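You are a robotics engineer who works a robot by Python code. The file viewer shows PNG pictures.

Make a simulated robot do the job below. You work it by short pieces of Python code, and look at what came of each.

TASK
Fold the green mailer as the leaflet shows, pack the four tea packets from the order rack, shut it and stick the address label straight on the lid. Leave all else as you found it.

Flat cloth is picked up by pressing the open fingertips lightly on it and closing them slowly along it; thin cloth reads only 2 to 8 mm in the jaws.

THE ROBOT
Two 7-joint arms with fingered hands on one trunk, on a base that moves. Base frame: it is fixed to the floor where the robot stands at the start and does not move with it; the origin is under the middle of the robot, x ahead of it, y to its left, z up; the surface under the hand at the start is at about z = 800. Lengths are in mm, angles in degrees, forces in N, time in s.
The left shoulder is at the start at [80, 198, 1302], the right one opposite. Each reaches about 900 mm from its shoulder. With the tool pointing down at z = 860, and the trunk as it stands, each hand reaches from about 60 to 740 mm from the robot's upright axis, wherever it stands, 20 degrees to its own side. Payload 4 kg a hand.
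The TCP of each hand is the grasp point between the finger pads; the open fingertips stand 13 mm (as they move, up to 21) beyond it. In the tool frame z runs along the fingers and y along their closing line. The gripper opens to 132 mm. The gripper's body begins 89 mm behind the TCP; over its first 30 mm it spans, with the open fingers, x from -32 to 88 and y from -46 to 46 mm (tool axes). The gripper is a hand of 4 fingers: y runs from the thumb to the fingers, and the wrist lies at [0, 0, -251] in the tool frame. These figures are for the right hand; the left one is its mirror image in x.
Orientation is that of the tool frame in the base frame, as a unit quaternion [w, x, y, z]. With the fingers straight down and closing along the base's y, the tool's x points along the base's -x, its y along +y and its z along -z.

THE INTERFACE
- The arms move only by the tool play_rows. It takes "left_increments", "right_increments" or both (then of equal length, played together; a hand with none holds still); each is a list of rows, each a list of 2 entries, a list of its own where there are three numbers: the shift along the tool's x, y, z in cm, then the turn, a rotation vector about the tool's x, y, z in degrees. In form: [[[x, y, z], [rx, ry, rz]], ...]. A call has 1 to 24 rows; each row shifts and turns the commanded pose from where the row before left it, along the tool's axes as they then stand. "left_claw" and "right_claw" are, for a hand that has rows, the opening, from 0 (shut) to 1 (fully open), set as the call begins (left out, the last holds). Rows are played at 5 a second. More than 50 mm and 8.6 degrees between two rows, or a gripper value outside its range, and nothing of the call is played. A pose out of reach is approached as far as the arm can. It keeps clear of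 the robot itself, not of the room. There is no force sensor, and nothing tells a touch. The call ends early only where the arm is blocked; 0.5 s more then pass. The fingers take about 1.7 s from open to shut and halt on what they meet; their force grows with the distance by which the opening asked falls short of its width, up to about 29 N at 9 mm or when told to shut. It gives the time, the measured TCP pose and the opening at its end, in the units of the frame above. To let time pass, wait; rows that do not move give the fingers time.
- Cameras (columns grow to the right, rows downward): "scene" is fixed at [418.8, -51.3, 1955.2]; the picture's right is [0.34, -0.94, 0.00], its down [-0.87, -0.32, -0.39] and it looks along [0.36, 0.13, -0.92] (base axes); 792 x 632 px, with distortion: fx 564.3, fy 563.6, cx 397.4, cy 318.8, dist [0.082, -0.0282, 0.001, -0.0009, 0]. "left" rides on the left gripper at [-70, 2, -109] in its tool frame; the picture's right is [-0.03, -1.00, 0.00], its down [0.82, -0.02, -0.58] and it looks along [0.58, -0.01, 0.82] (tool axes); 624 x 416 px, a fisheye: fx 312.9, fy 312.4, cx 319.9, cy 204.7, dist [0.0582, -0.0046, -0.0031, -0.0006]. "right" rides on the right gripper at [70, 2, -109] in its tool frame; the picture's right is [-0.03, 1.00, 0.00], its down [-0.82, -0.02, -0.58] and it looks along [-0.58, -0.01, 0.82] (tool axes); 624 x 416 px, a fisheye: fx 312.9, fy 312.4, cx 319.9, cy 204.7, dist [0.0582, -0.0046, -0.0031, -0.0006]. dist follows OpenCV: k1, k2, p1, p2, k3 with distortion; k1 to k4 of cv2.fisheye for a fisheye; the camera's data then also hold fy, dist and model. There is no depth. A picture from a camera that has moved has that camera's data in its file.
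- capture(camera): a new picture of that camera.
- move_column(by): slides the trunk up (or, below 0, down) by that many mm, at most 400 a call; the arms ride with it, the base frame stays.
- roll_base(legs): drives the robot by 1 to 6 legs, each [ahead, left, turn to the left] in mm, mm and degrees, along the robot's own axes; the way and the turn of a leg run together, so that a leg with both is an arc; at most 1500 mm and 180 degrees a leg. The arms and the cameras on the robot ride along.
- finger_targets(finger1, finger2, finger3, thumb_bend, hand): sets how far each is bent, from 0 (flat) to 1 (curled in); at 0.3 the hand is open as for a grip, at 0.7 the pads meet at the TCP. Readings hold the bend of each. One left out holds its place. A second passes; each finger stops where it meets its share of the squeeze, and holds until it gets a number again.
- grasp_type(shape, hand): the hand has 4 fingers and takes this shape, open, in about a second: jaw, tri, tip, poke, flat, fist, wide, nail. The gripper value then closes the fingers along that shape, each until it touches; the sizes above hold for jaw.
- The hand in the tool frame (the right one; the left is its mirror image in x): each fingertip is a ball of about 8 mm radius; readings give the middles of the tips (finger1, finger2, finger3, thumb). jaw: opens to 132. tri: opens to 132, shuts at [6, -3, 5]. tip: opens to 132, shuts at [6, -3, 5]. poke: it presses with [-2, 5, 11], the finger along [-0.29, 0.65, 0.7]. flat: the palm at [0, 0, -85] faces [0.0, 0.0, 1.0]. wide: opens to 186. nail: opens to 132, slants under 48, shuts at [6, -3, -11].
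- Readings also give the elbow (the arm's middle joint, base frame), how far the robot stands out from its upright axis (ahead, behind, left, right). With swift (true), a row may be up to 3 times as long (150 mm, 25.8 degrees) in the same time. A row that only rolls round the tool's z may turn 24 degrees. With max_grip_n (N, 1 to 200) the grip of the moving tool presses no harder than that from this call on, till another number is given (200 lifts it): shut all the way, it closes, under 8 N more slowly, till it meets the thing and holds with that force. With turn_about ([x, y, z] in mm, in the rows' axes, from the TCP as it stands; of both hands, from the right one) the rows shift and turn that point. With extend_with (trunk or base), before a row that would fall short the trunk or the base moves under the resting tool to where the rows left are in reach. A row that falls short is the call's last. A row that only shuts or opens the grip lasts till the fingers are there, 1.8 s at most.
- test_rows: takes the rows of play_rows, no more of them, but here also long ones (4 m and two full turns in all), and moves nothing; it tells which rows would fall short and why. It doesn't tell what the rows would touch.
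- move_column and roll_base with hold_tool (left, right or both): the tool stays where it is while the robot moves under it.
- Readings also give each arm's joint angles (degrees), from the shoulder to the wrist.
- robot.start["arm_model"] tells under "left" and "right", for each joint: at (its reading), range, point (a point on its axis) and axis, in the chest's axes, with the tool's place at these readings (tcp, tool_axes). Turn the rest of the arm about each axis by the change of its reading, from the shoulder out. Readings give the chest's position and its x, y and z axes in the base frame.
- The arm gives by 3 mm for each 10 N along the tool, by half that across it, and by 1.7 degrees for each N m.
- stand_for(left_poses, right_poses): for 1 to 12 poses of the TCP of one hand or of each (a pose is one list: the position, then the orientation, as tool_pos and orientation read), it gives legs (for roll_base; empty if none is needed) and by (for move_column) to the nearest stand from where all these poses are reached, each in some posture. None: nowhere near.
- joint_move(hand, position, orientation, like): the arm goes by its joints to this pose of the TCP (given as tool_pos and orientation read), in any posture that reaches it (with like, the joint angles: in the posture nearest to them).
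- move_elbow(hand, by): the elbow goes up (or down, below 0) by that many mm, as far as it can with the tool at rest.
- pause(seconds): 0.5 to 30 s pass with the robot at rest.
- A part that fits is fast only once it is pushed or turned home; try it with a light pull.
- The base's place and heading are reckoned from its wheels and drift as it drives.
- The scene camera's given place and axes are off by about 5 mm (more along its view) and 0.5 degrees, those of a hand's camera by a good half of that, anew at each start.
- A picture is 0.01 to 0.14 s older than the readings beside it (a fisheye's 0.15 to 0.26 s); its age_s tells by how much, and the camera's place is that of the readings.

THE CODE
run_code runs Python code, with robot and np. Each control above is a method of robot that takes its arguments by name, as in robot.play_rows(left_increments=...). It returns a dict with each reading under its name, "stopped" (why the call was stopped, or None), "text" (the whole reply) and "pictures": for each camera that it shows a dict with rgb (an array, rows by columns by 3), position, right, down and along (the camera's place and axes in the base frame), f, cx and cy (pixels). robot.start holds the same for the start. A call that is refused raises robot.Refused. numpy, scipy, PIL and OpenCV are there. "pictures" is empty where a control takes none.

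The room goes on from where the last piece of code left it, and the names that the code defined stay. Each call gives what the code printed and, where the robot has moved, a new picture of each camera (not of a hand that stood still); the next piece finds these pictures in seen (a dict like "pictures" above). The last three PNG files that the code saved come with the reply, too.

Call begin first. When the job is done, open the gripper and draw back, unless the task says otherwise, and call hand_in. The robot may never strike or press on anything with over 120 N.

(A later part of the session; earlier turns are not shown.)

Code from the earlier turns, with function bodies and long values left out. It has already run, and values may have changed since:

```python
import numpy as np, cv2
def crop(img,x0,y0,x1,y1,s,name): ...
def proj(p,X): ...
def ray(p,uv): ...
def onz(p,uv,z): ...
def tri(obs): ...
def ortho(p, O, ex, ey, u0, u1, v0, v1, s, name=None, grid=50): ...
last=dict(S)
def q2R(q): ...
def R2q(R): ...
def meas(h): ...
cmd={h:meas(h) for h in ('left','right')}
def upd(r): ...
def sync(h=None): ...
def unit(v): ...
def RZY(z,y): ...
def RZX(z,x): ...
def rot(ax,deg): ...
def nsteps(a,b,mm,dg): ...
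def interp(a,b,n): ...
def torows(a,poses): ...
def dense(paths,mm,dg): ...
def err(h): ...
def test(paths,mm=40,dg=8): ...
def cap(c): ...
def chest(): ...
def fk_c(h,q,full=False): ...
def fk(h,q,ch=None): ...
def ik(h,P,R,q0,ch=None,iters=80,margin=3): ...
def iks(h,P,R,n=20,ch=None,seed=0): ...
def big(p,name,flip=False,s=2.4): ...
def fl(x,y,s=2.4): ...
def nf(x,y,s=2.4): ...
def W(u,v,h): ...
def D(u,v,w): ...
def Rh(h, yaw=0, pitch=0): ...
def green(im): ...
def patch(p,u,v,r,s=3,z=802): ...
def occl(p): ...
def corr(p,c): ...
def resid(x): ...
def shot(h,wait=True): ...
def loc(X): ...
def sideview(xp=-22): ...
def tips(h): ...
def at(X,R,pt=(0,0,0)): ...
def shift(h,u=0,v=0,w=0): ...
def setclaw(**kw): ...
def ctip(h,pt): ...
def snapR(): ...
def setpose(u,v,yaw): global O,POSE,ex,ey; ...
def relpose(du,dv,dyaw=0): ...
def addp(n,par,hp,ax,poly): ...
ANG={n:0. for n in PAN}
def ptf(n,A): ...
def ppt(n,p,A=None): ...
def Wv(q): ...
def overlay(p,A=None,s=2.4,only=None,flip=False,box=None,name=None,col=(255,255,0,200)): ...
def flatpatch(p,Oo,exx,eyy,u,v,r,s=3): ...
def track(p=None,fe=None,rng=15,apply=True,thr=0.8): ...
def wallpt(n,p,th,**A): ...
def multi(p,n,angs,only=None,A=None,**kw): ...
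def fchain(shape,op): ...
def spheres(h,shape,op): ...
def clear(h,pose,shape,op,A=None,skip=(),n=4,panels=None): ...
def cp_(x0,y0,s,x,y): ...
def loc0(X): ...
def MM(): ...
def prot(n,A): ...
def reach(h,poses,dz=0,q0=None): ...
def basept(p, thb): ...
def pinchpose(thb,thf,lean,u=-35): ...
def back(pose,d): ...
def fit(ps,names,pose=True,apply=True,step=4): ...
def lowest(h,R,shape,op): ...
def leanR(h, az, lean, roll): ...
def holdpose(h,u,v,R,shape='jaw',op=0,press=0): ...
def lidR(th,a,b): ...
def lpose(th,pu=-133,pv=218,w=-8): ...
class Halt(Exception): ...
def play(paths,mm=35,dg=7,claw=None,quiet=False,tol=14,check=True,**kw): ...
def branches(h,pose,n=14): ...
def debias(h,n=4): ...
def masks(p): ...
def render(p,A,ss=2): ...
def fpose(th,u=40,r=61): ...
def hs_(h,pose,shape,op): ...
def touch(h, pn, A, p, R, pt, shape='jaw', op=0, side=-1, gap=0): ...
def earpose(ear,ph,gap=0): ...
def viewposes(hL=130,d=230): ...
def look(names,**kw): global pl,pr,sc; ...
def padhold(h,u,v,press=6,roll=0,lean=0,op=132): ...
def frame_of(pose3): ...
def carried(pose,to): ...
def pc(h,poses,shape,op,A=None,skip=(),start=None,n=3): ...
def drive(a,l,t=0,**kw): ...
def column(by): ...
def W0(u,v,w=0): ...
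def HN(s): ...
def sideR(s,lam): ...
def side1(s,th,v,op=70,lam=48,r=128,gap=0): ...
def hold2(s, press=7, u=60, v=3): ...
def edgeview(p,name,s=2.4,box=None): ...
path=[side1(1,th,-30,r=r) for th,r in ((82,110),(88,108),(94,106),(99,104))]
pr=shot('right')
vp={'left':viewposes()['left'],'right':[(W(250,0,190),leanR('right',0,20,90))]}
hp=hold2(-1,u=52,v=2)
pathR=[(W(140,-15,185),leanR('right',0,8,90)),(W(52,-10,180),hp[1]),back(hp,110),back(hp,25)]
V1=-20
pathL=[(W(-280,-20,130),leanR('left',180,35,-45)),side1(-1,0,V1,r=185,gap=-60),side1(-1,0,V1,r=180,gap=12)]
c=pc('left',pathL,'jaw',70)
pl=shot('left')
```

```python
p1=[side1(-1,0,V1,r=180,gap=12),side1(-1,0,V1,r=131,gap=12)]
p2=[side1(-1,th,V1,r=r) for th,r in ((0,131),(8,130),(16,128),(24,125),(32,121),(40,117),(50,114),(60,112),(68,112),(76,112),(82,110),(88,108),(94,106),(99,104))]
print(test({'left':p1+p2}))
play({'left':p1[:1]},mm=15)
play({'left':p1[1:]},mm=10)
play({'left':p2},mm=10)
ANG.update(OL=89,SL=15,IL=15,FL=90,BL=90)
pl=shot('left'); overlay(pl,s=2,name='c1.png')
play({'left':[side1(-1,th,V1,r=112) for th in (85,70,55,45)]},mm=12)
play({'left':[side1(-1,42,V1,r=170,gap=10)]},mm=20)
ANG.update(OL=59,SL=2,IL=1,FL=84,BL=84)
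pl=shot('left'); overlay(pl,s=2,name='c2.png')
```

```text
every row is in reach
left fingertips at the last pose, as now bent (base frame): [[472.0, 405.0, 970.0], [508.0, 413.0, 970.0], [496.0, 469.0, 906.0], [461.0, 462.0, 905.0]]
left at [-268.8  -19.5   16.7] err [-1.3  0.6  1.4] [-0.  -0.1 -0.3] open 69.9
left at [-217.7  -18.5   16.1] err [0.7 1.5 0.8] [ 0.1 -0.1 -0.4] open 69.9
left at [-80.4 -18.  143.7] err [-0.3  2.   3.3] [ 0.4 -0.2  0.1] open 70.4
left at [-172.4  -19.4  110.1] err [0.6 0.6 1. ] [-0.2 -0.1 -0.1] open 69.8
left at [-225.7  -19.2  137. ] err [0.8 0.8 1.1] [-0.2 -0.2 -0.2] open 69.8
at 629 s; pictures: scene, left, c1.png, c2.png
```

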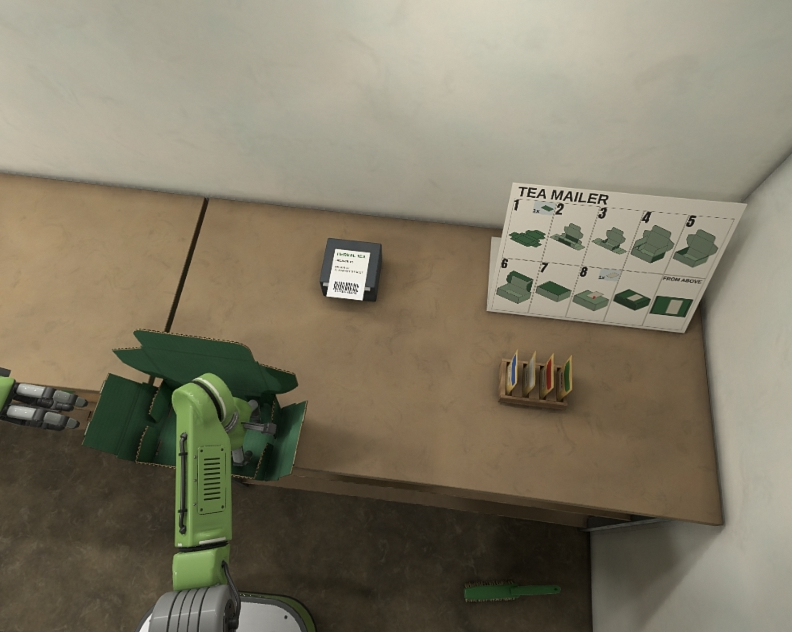

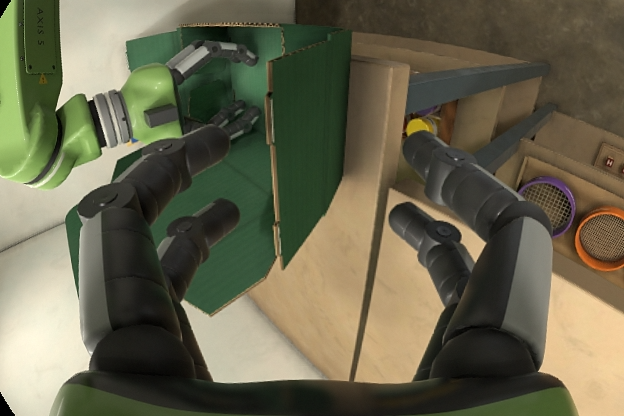

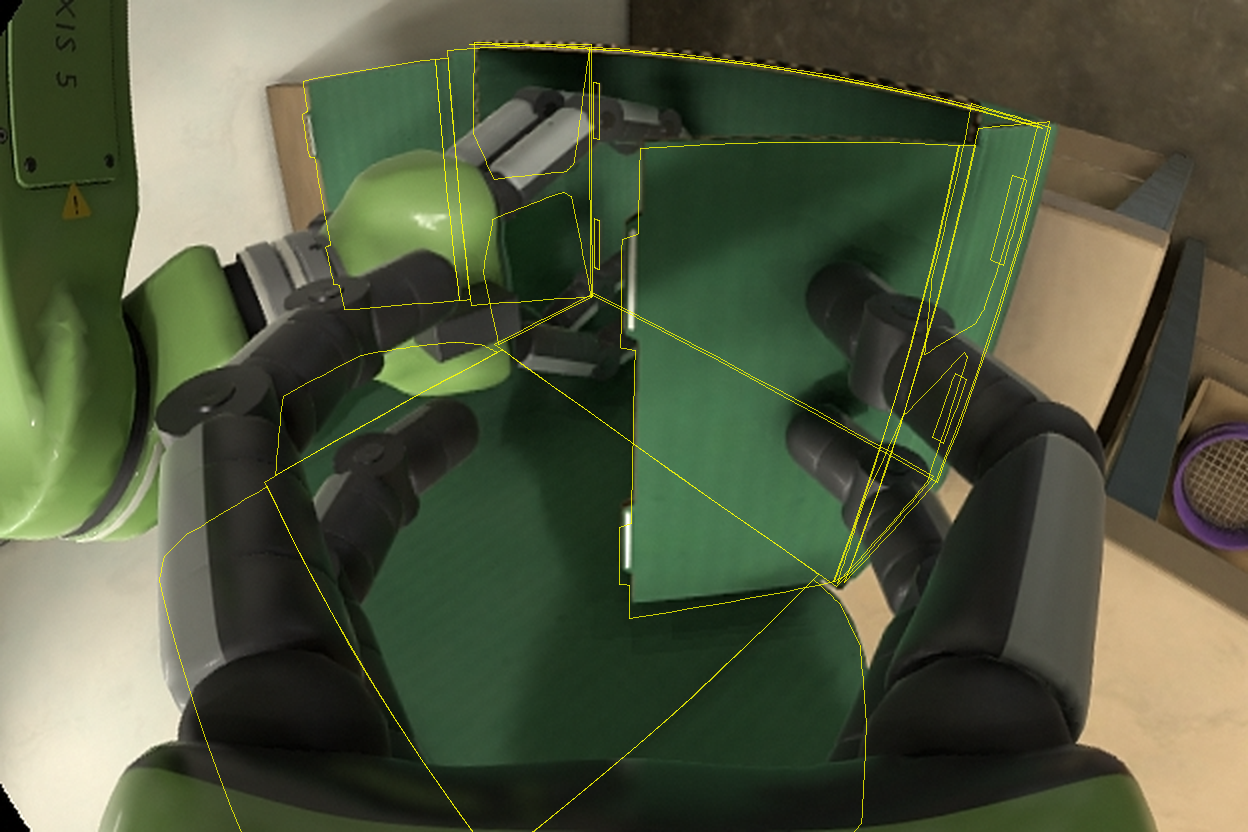

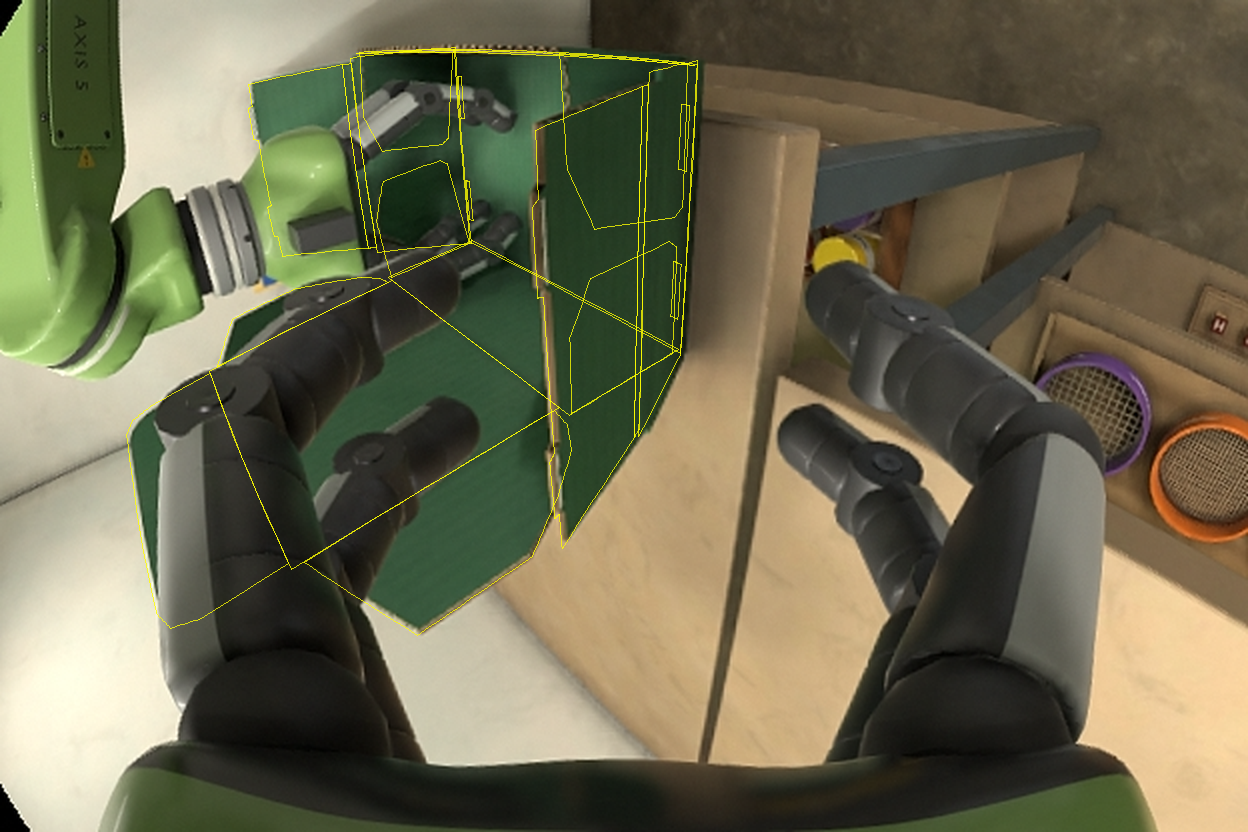

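```python
def hh(pl_,opl,pr_,opr,shl='jaw',shr='jaw'):
    Sl,Nl=spheres('left',shl,opl); Sr,Nr=spheres('right',shr,opr)
    Xl=pl_[0]+Sl[:,:3]@pl_[1].T; Xr=pr_[0]+Sr[:,:3]@pr_[1].T
    d=np.linalg.norm(Xl[:,None]-Xr[None],axis=2)-Sl[:,3][:,None]-Sr[:,3][None]
    i,j=np.unravel_index(d.argmin(),d.shape); return round(float(d[i,j]),1),Nl[i],Nr[j]
def SA(s,th,ph,fr=0.5):
    k='R' if s>0 else 'L'; return {'O'+k:th,'S'+k:ph*fr,'I'+k:ph*(1-fr)}
def ytip(op): return fchain('jaw',op)[2][0]
def side2(s,th,ph,v,gap=0,go=0.5,OP0=62):
    k='R' if s>0 else 'L'; A=SA(s,th,ph)
    lam=np.interp(ph,[0,60,90,120,150,180],[45,40,32,21,13,8]); d=np.interp(ph,[0,60,120,180],[38,46,46,44]); R=sideR(s,lam)
    X=ppt('I'+k,(s*(192+d),v,1-9.2-gap),A)
    op=OP0
    if ph>=80:
        Dd=(112.5+9.2+go-s*X[0])/np.cos(np.radians(lam)); ops=np.arange(0,132,.25); op=float(np.interp(Dd/2,[ytip(o) for o in ops],ops))
    pt=(0,ytip(op),5)
    if ph<=45: return touch(HN(s),'I'+k,A,(s*(192+d),v),R,pt,op=op,gap=gap)[0],op
    return at(Wv(X),R,pt),op
V2=-8
for th,ph in ((58,4),(70,15),(80,25),(89,32),(90,45),(90,60),(90,75),(90,90),(90,100),(90,110),(90,120),(90,135),(90,150),(90,165),(90,175),(90,180)):
    p,op=side2(-1,th,ph,V2); lo=loc(p[0]+p[1]@np.array([0,-ytip(op),5])); up=loc(p[0]+p[1]@np.array([0,ytip(op),5]))
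    print(th,ph,round(op,1),'up',up[[0,2]],'low',lo[[0,2]],clear('left',p,'jaw',op,A={**SA(-1,th,ph),'FL':90,'BL':90},skip=('tip-IL','tip-OL','f3','f2'),n=3),hh(p,op,cmd['right'],50))
```

```text
58 4 62 up [-189.    93.8] low [-244.3   39.1] [(0.2, 'f1b-IL'), (4.0, 'f1c-IL'), (14.0, 'f1a-IL')] (185.7, 'f2b', 'palm')
70 15 62 up [-153.3  114.8] low [-209.5   61. ] [(0.2, 'f1b-IL'), (1.4, 'f1c-IL'), (22.2, 'f1a-IL')] (149.7, 'f2tip', 'palm')
80 25 62 up [-123.1  121.7] low [-180.1   68.7] [(2.2, 'f1c-IL'), (5.2, 'f1b-IL'), (32.0, 'f1a-IL')] (119.3, 'f2tip', 'palm')
89 32 62 up [-98.2 121.2] low [-155.8   68.8] [(3.9, 'f1c-IL'), (10.2, 'f1b-IL'), (33.4, 'thtip-SL')] (94.5, 'f2tip', 'palm')
90 45 62 up [-85.4 117.6] low [-143.9   66.3] [(5.1, 'f1c-IL'), (13.8, 'f1b-IL'), (23.6, 'thtip-SL')] (81.8, 'f2c', 'palm')
90 60 62 up [-74.  110.6] low [-133.7   60.6] [(6.1, 'f1c-IL'), (14.7, 'thtip-FL'), (16.6, 'thtip-SL')] (69.4, 'f2b', 'palm')
90 75 62 up [-66.5  99.9] low [-129.5   54.2] [(6.6, 'f1c-IL'), (10.5, 'thtip-FL'), (14.6, 'thc-OL')] (60.2, 'f2b', 'palm')
90 90 55.5 up [-61.9  87.8] low [-122.2   50.1] [(3.2, 'thtip-FL'), (6.9, 'f1c-IL'), (7.3, 'thc-OL')] (54.7, 'f2b', 'palm')
90 100 54.4 up [-60.6  79.3] low [-122.2   46. ] [(3.2, 'thtip-FL'), (7.0, 'f1c-IL'), (7.2, 'thc-OL')] (54.4, 'f2b', 'palm')
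90 110 52.1 up [-60.8  70.6] low [-122.2   42.4] [(3.2, 'thtip-FL'), (7.0, 'f1c-IL'), (7.1, 'thc-OL')] (54.7, 'f2b', 'palm')
90 120 48.7 up [-62.4  62.2] low [-122.2   39.3] [(3.2, 'thtip-FL'), (7.0, 'f1c-IL'), (7.0, 'thc-OL')] (53.2, 'f2a', 'palm')
90 135 41.8 up [-67.8  50.8] low [-122.2   34.2] [(3.2, 'thtip-FL'), (6.9, 'f1c-IL'), (7.0, 'thc-OL')] (54.6, 'f2a', 'palm')
90 150 33.1 up [-75.8  41.3] low [-122.2   30.6] [(3.2, 'thtip-FL'), (6.5, 'f1c-IL'), (6.8, 'thc-OL')] (60.4, 'f2a', 'palm')
90 165 23.4 up [-85.7  34.2] low [-122.2   27.5] [(3.2, 'thtip-FL'), (5.8, 'f1c-IL'), (6.7, 'thc-OL')] (69.6, 'f2a', 'palm')
90 175 16.3 up [-93.   31.1] low [-122.2   26.5] [(3.2, 'thtip-FL'), (5.3, 'f1c-IL'), (6.6, 'thc-OL')] (76.0, 'f2a', 'palm')
90 180 12.7 up [-96.8  30. ] low [-122.2   26.4] [(3.2, 'thtip-FL'), (4.2, 'f1tip-FL'), (4.9, 'f1c-IL')] (74.7, 'wrist', 'wrist')
at 629 s; pictures: none, as the robot has not moved
```

```python
p0=side2(-1,58,4,V2,gap=14)[0]
path=[shift('left',-35,0,-15),(p0[0]+D(-25,0,10),p0[1]),p0]
c=pc('left',path,'jaw',62); print(c); assert c[0][0][0]>7
setclaw(left=62/132)
play({'left':path},mm=20)
seq=((58,4),(64,10),(70,15),(75,20),(80,25),(85,29),(89,32),(90,38),(90,45),(90,52),(90,60),(90,68),(90,75))
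play({'left':[side2(-1,th,ph,V2)[0] for th,ph in seq]},mm=8,dg=3)
ANG.update(SA(-1,90,75),FL=90,BL=90)
pl=shot('left'); overlay(pl,s=2.4,name='c1.png',only=['base','OL','SL','IL'])
pr=shot('right',False); overlay(pr,s=2,name='c2.png',only=['base','OL','SL','IL'])
```

```text
([(15.6, 'f1b-IL', 11), (15.6, 'f2b-IL', 11), (19.4, 'f1c-IL', 11)], 12)
left at [-231.5   -6.6   64.6] err [1.  1.4 1.2] [-0.1 -0.4 -0.4] open 62.4
left at [-100.5   -7.8   83.3] err [0.5 0.2 2.2] [-0.3 -0.2  0. ] open 62.6
at 638 s; pictures: scene, left, c1.png, c2.png
```

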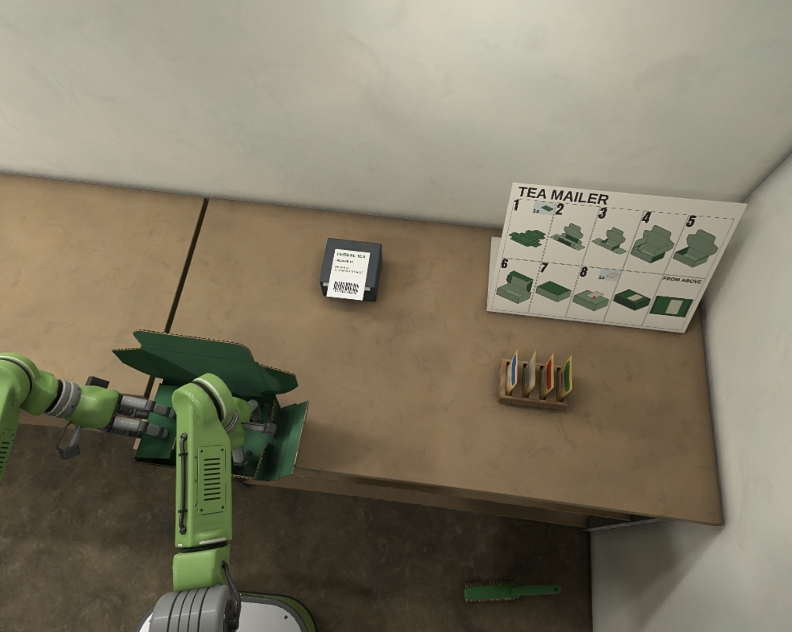

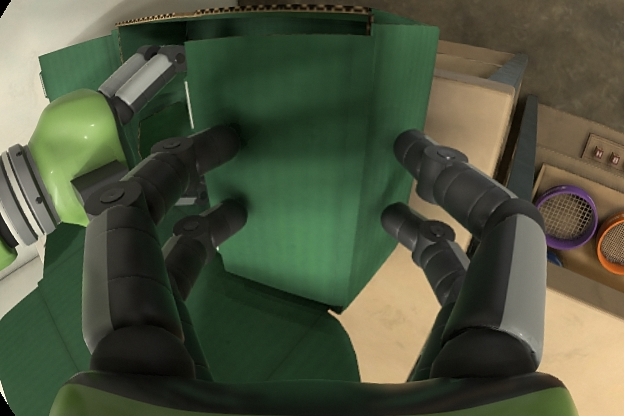

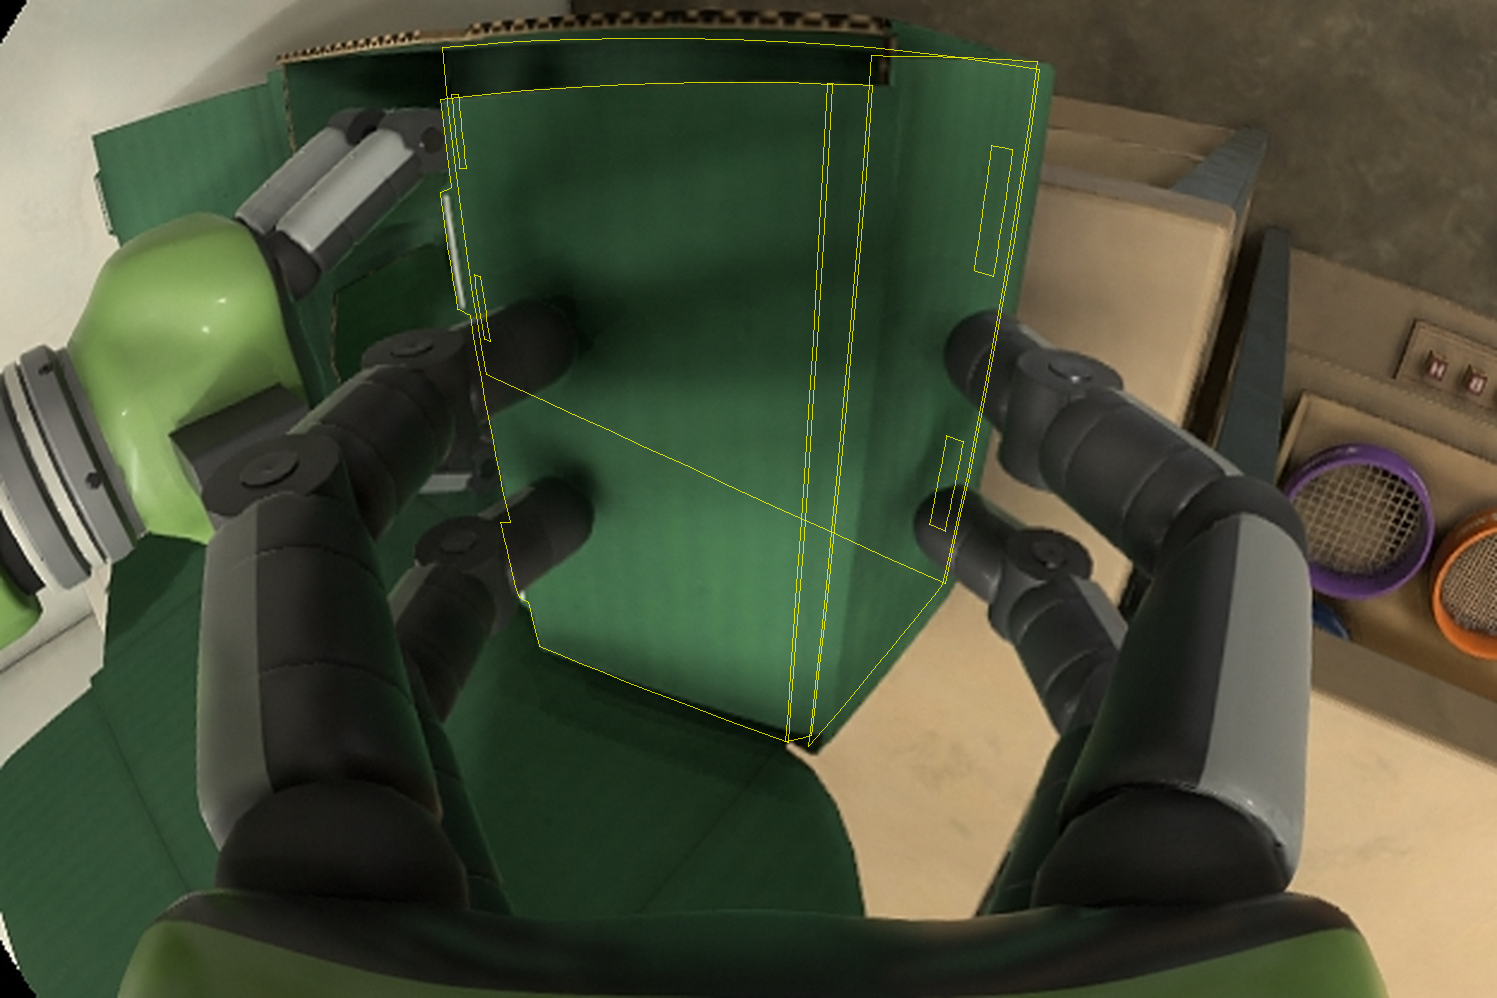

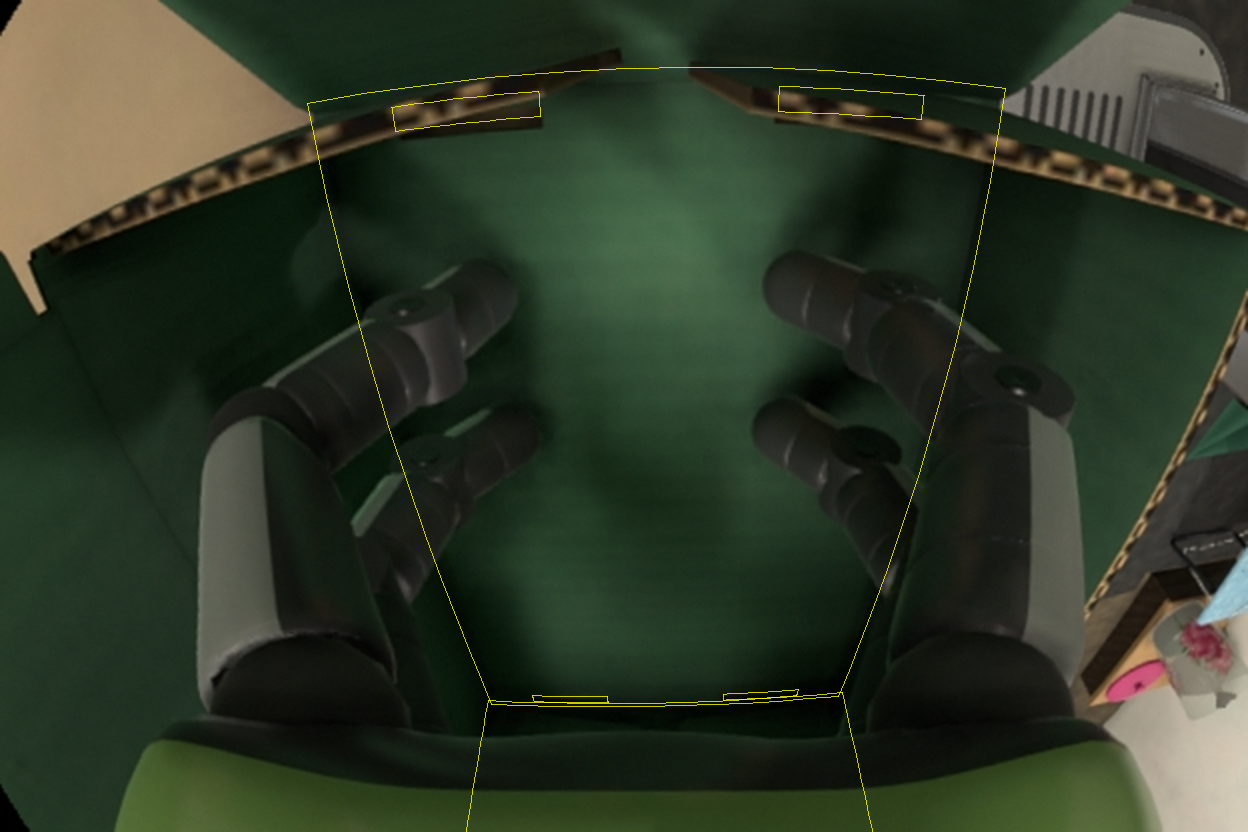

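```python
relpose(-1.2,0)
def roll_to(s,phs,v,go=0.5,**kw):
    h=HN(s)
    for ph in phs:
        p,op=side2(s,90,ph,v,go=go)
        play({h:[p]},mm=5,dg=3,claw={h:op/132},check=False,quiet=True,**kw)
        print(ph,round(op,1),'open',last[h+'_opening'],'err',np.round(MM().T@err(h)[0],1),err(h)[1])
    ANG.update(SA(s,90,phs[-1]))
roll_to(-1,(90,106,121,135),V2)
pl=shot('left'); overlay(pl,s=2.4,name='c1.png',only=['base','OL','SL','IL'])
```

```text
90 55.5 open 59.9 err [1.1 2.3 0.4] [-0.1 -0.2 -0.1]
106 53.1 open 46.8 err [-2.2  1.2  3.2] [ 0.  -0.3  0.1]
121 48.3 open 49.6 err [-0.3  2.2  3.9] [-0.3 -0.4  0.1]
135 41.8 open 43.6 err [-0.6  2.1  3.5] [ 0.  -0.3  0.3]
at 642 s; pictures: scene, left, c1.png
```

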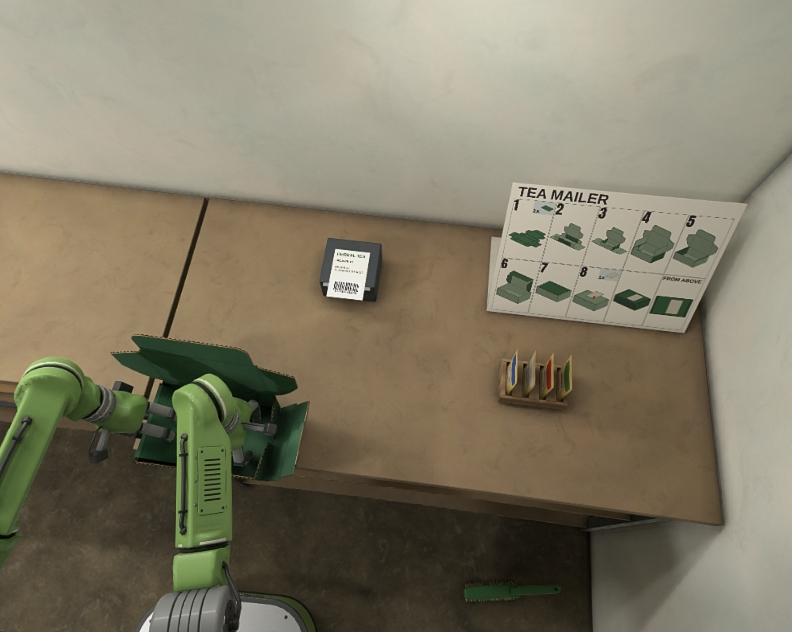

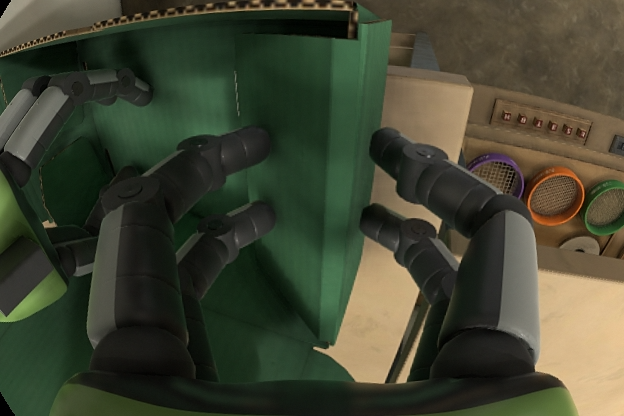

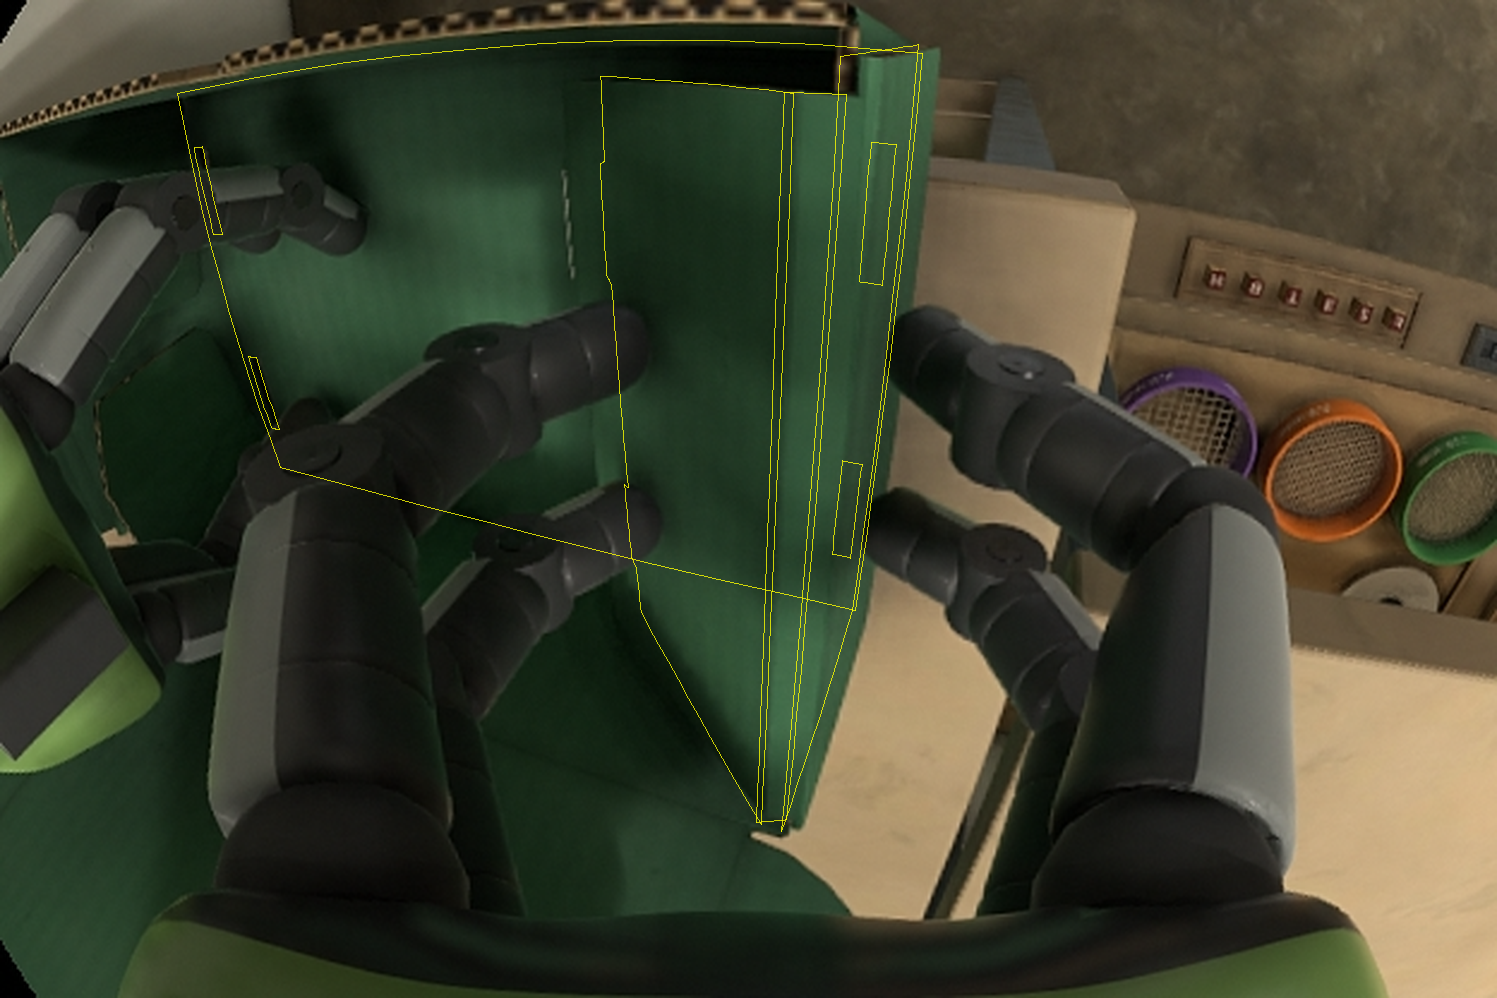

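```python
roll_to(-1,(148,160,170),V2,max_grip_n=15)
pl=shot('left'); overlay(pl,s=2.4,name='c1.png',only=['base','OL','SL','IL'])
roll_to(-1,(180,),V2)
pl=shot('left'); overlay(pl,s=2.4,name='c2.png',only=['base','OL','SL','IL'])
print(last['left_opening'],[loc(t) for t in tips('left')])
```

```text
148 34.3 open 41.7 err [2.3 3.2 3.4] [-0.2 -0.2  0.2]
160 26.8 open 34.7 err [1.5 2.7 1.9] [-0.3 -0.2  0.3]
170 19.9 open 23.0 err [-0.2  0.7  1.2] [ 0.2 -0.3  0.4]
180 12.7 open 20.9 err [2.9 2.  2.7] [-0.1 -0.2  0. ]
20.5 [array([ 258.8, -681.4, -765.2]), array([ 223.2, -673.8, -764.1]), array([ 218.8, -698.5, -769.4]), array([ 255.4, -705.9, -768.8])]
at 647 s; pictures: scene, left, c1.png, c2.png
```

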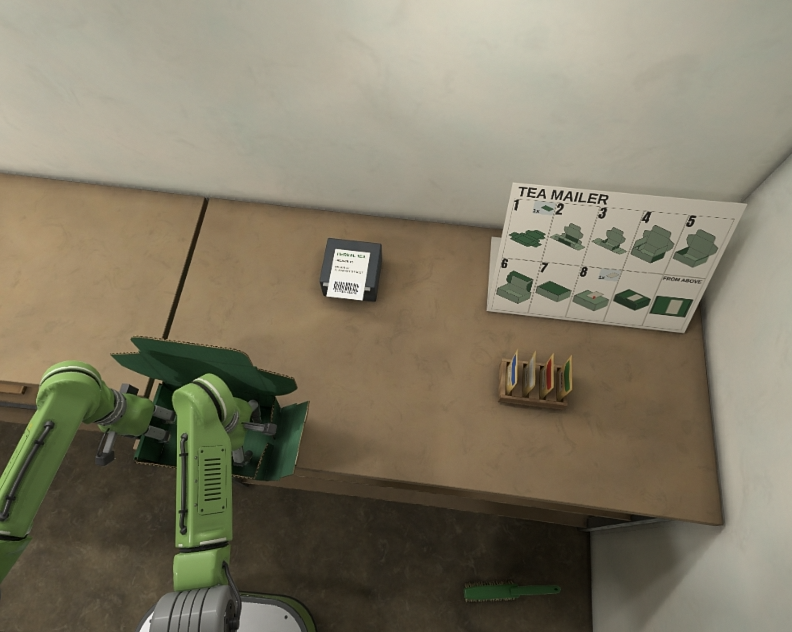

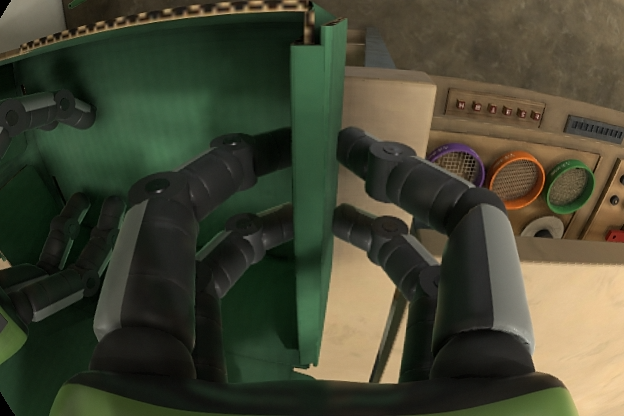

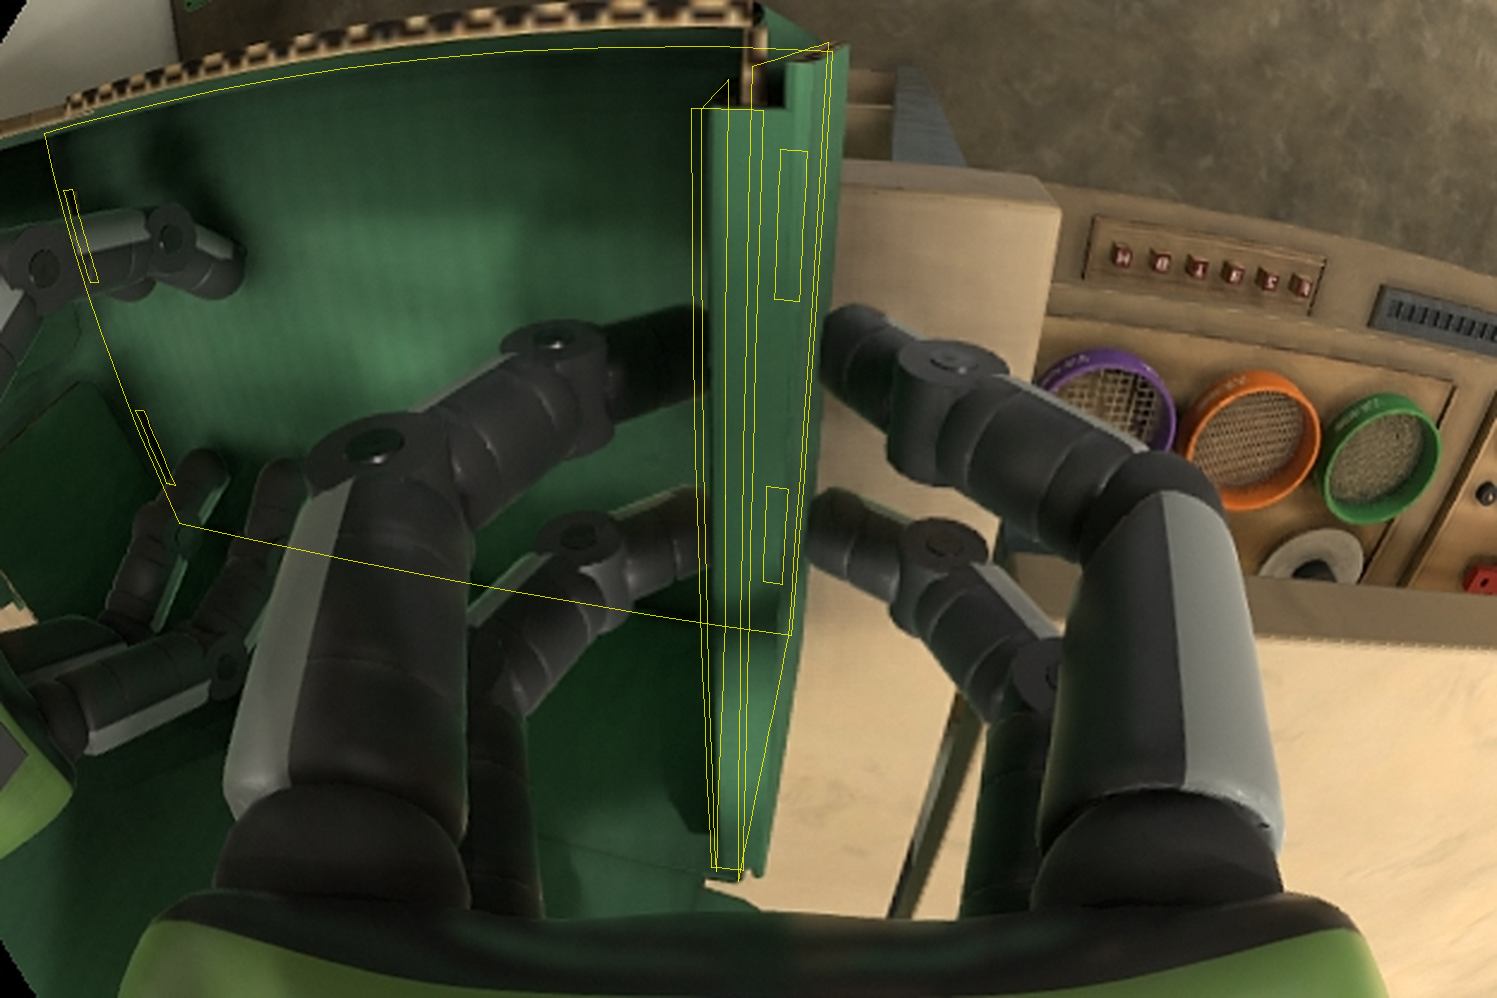

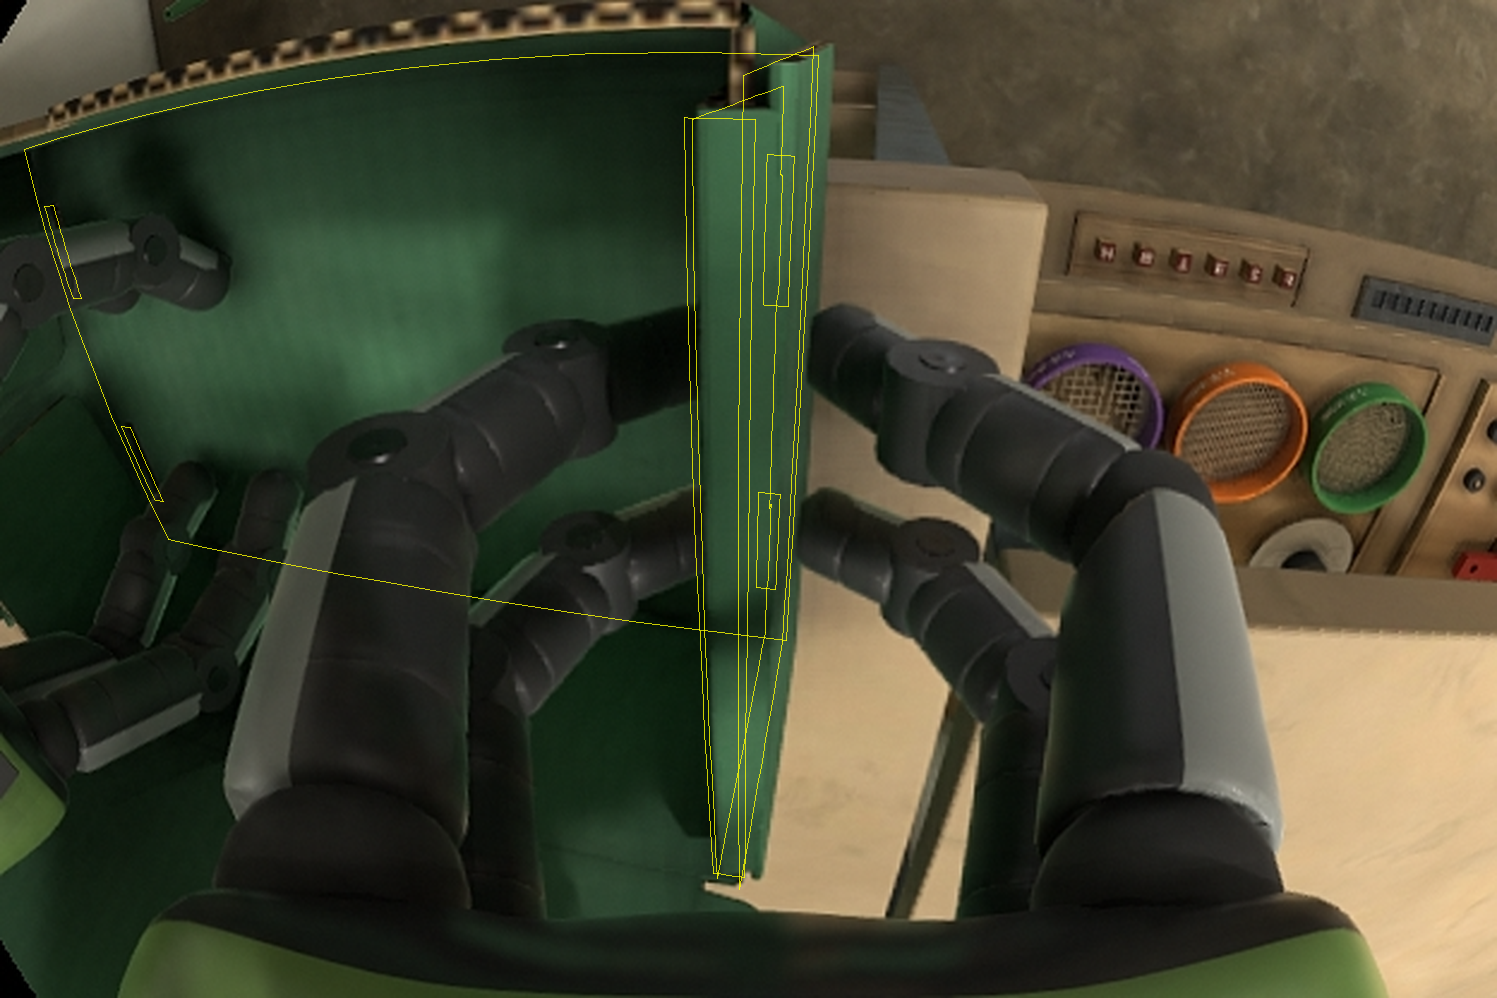

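```python
for g in (20,25,200):
    play({'left':[cmd['left']]},claw={'left':0},max_grip_n=g,check=False,quiet=True)
    upd(robot.pause(seconds=0.7))
    print(g,last['left_opening'],np.round(tips('left'),1).tolist(),np.round(MM().T@err('left')[0],1),last['left_bend'])
    if last['left_opening']<10: break
pl=shot('left'); overlay(pl,s=2.4,name='c2.png',only=['base'])
pr=shot('right',False); crop(pr,(230,300,410,380),8,'c1.png') if False else None
```

```text
20 19.0 [[-100.9, -24.6, 35.0], [-102.3, 12.0, 33.4], [-121.6, 11.4, 31.5], [-121.9, -25.8, 30.5]] [-0.   1.3  1.3] [0.71, 0.71, 0.69, 0.65]
25 19.8 [[-102.2, -24.3, 34.5], [-102.3, 11.6, 34.7], [-121.8, 11.2, 31.2], [-120.7, -25.4, 30.8]] [-0.1  1.3  1. ] [0.71, 0.71, 0.7, 0.65]
200 19.3 [[-102.2, -24.3, 34.4], [-102.3, 11.6, 34.6], [-121.3, 10.8, 32.2], [-120.7, -25.4, 30.7]] [-0.1  1.3  0.9] [0.71, 0.71, 0.7, 0.65]
at 652 s; pictures: scene, c2.png
```

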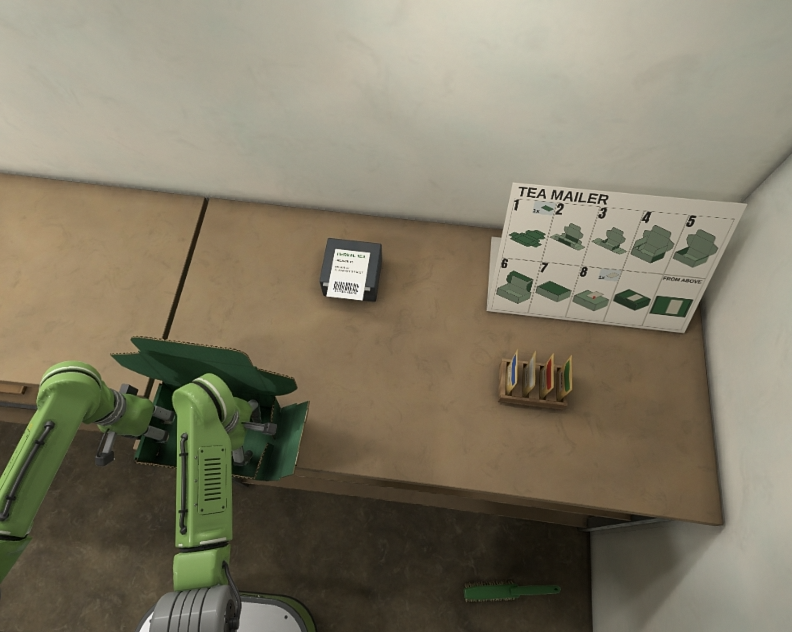

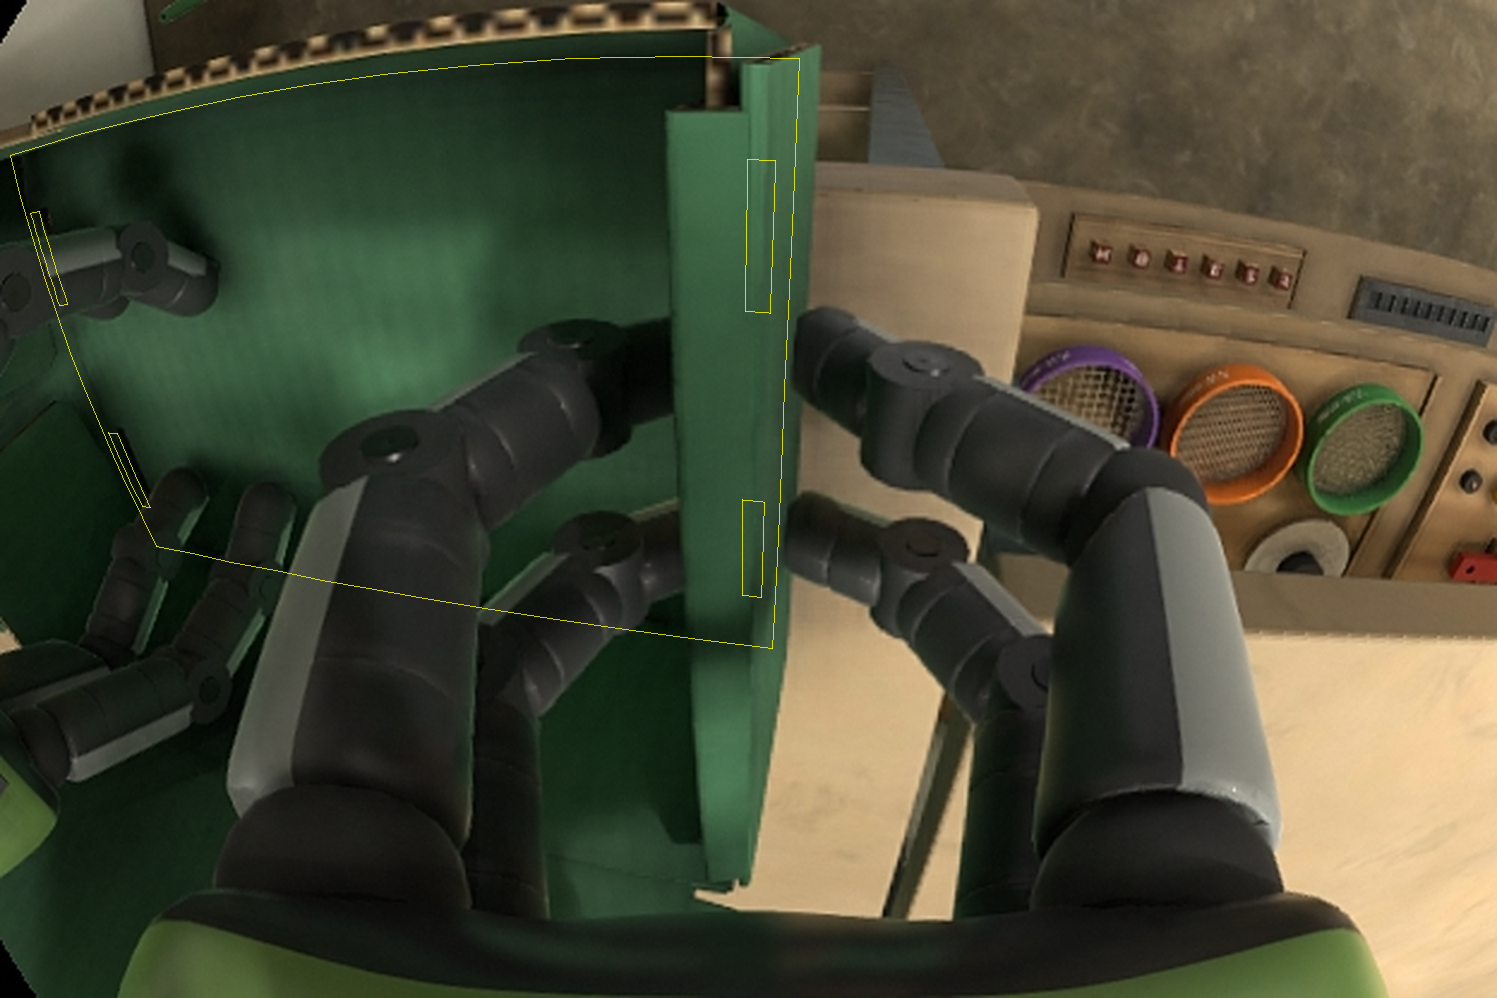

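```python
setclaw(left=40/132); upd(robot.pause(seconds=0.8))
pl=shot('left'); overlay(pl,s=2.4,name='c1.png',only=['base','OL','SL','IL'])
print(np.round(tips('left'),1).tolist())
```

```text
[[-81.7, -25.2, 33.8], [-82.3, 10.6, 33.1], [-137.4, 10.6, 25.2], [-136.6, -26.2, 25.7]]
at 655 s; pictures: scene, left, c1.png
```

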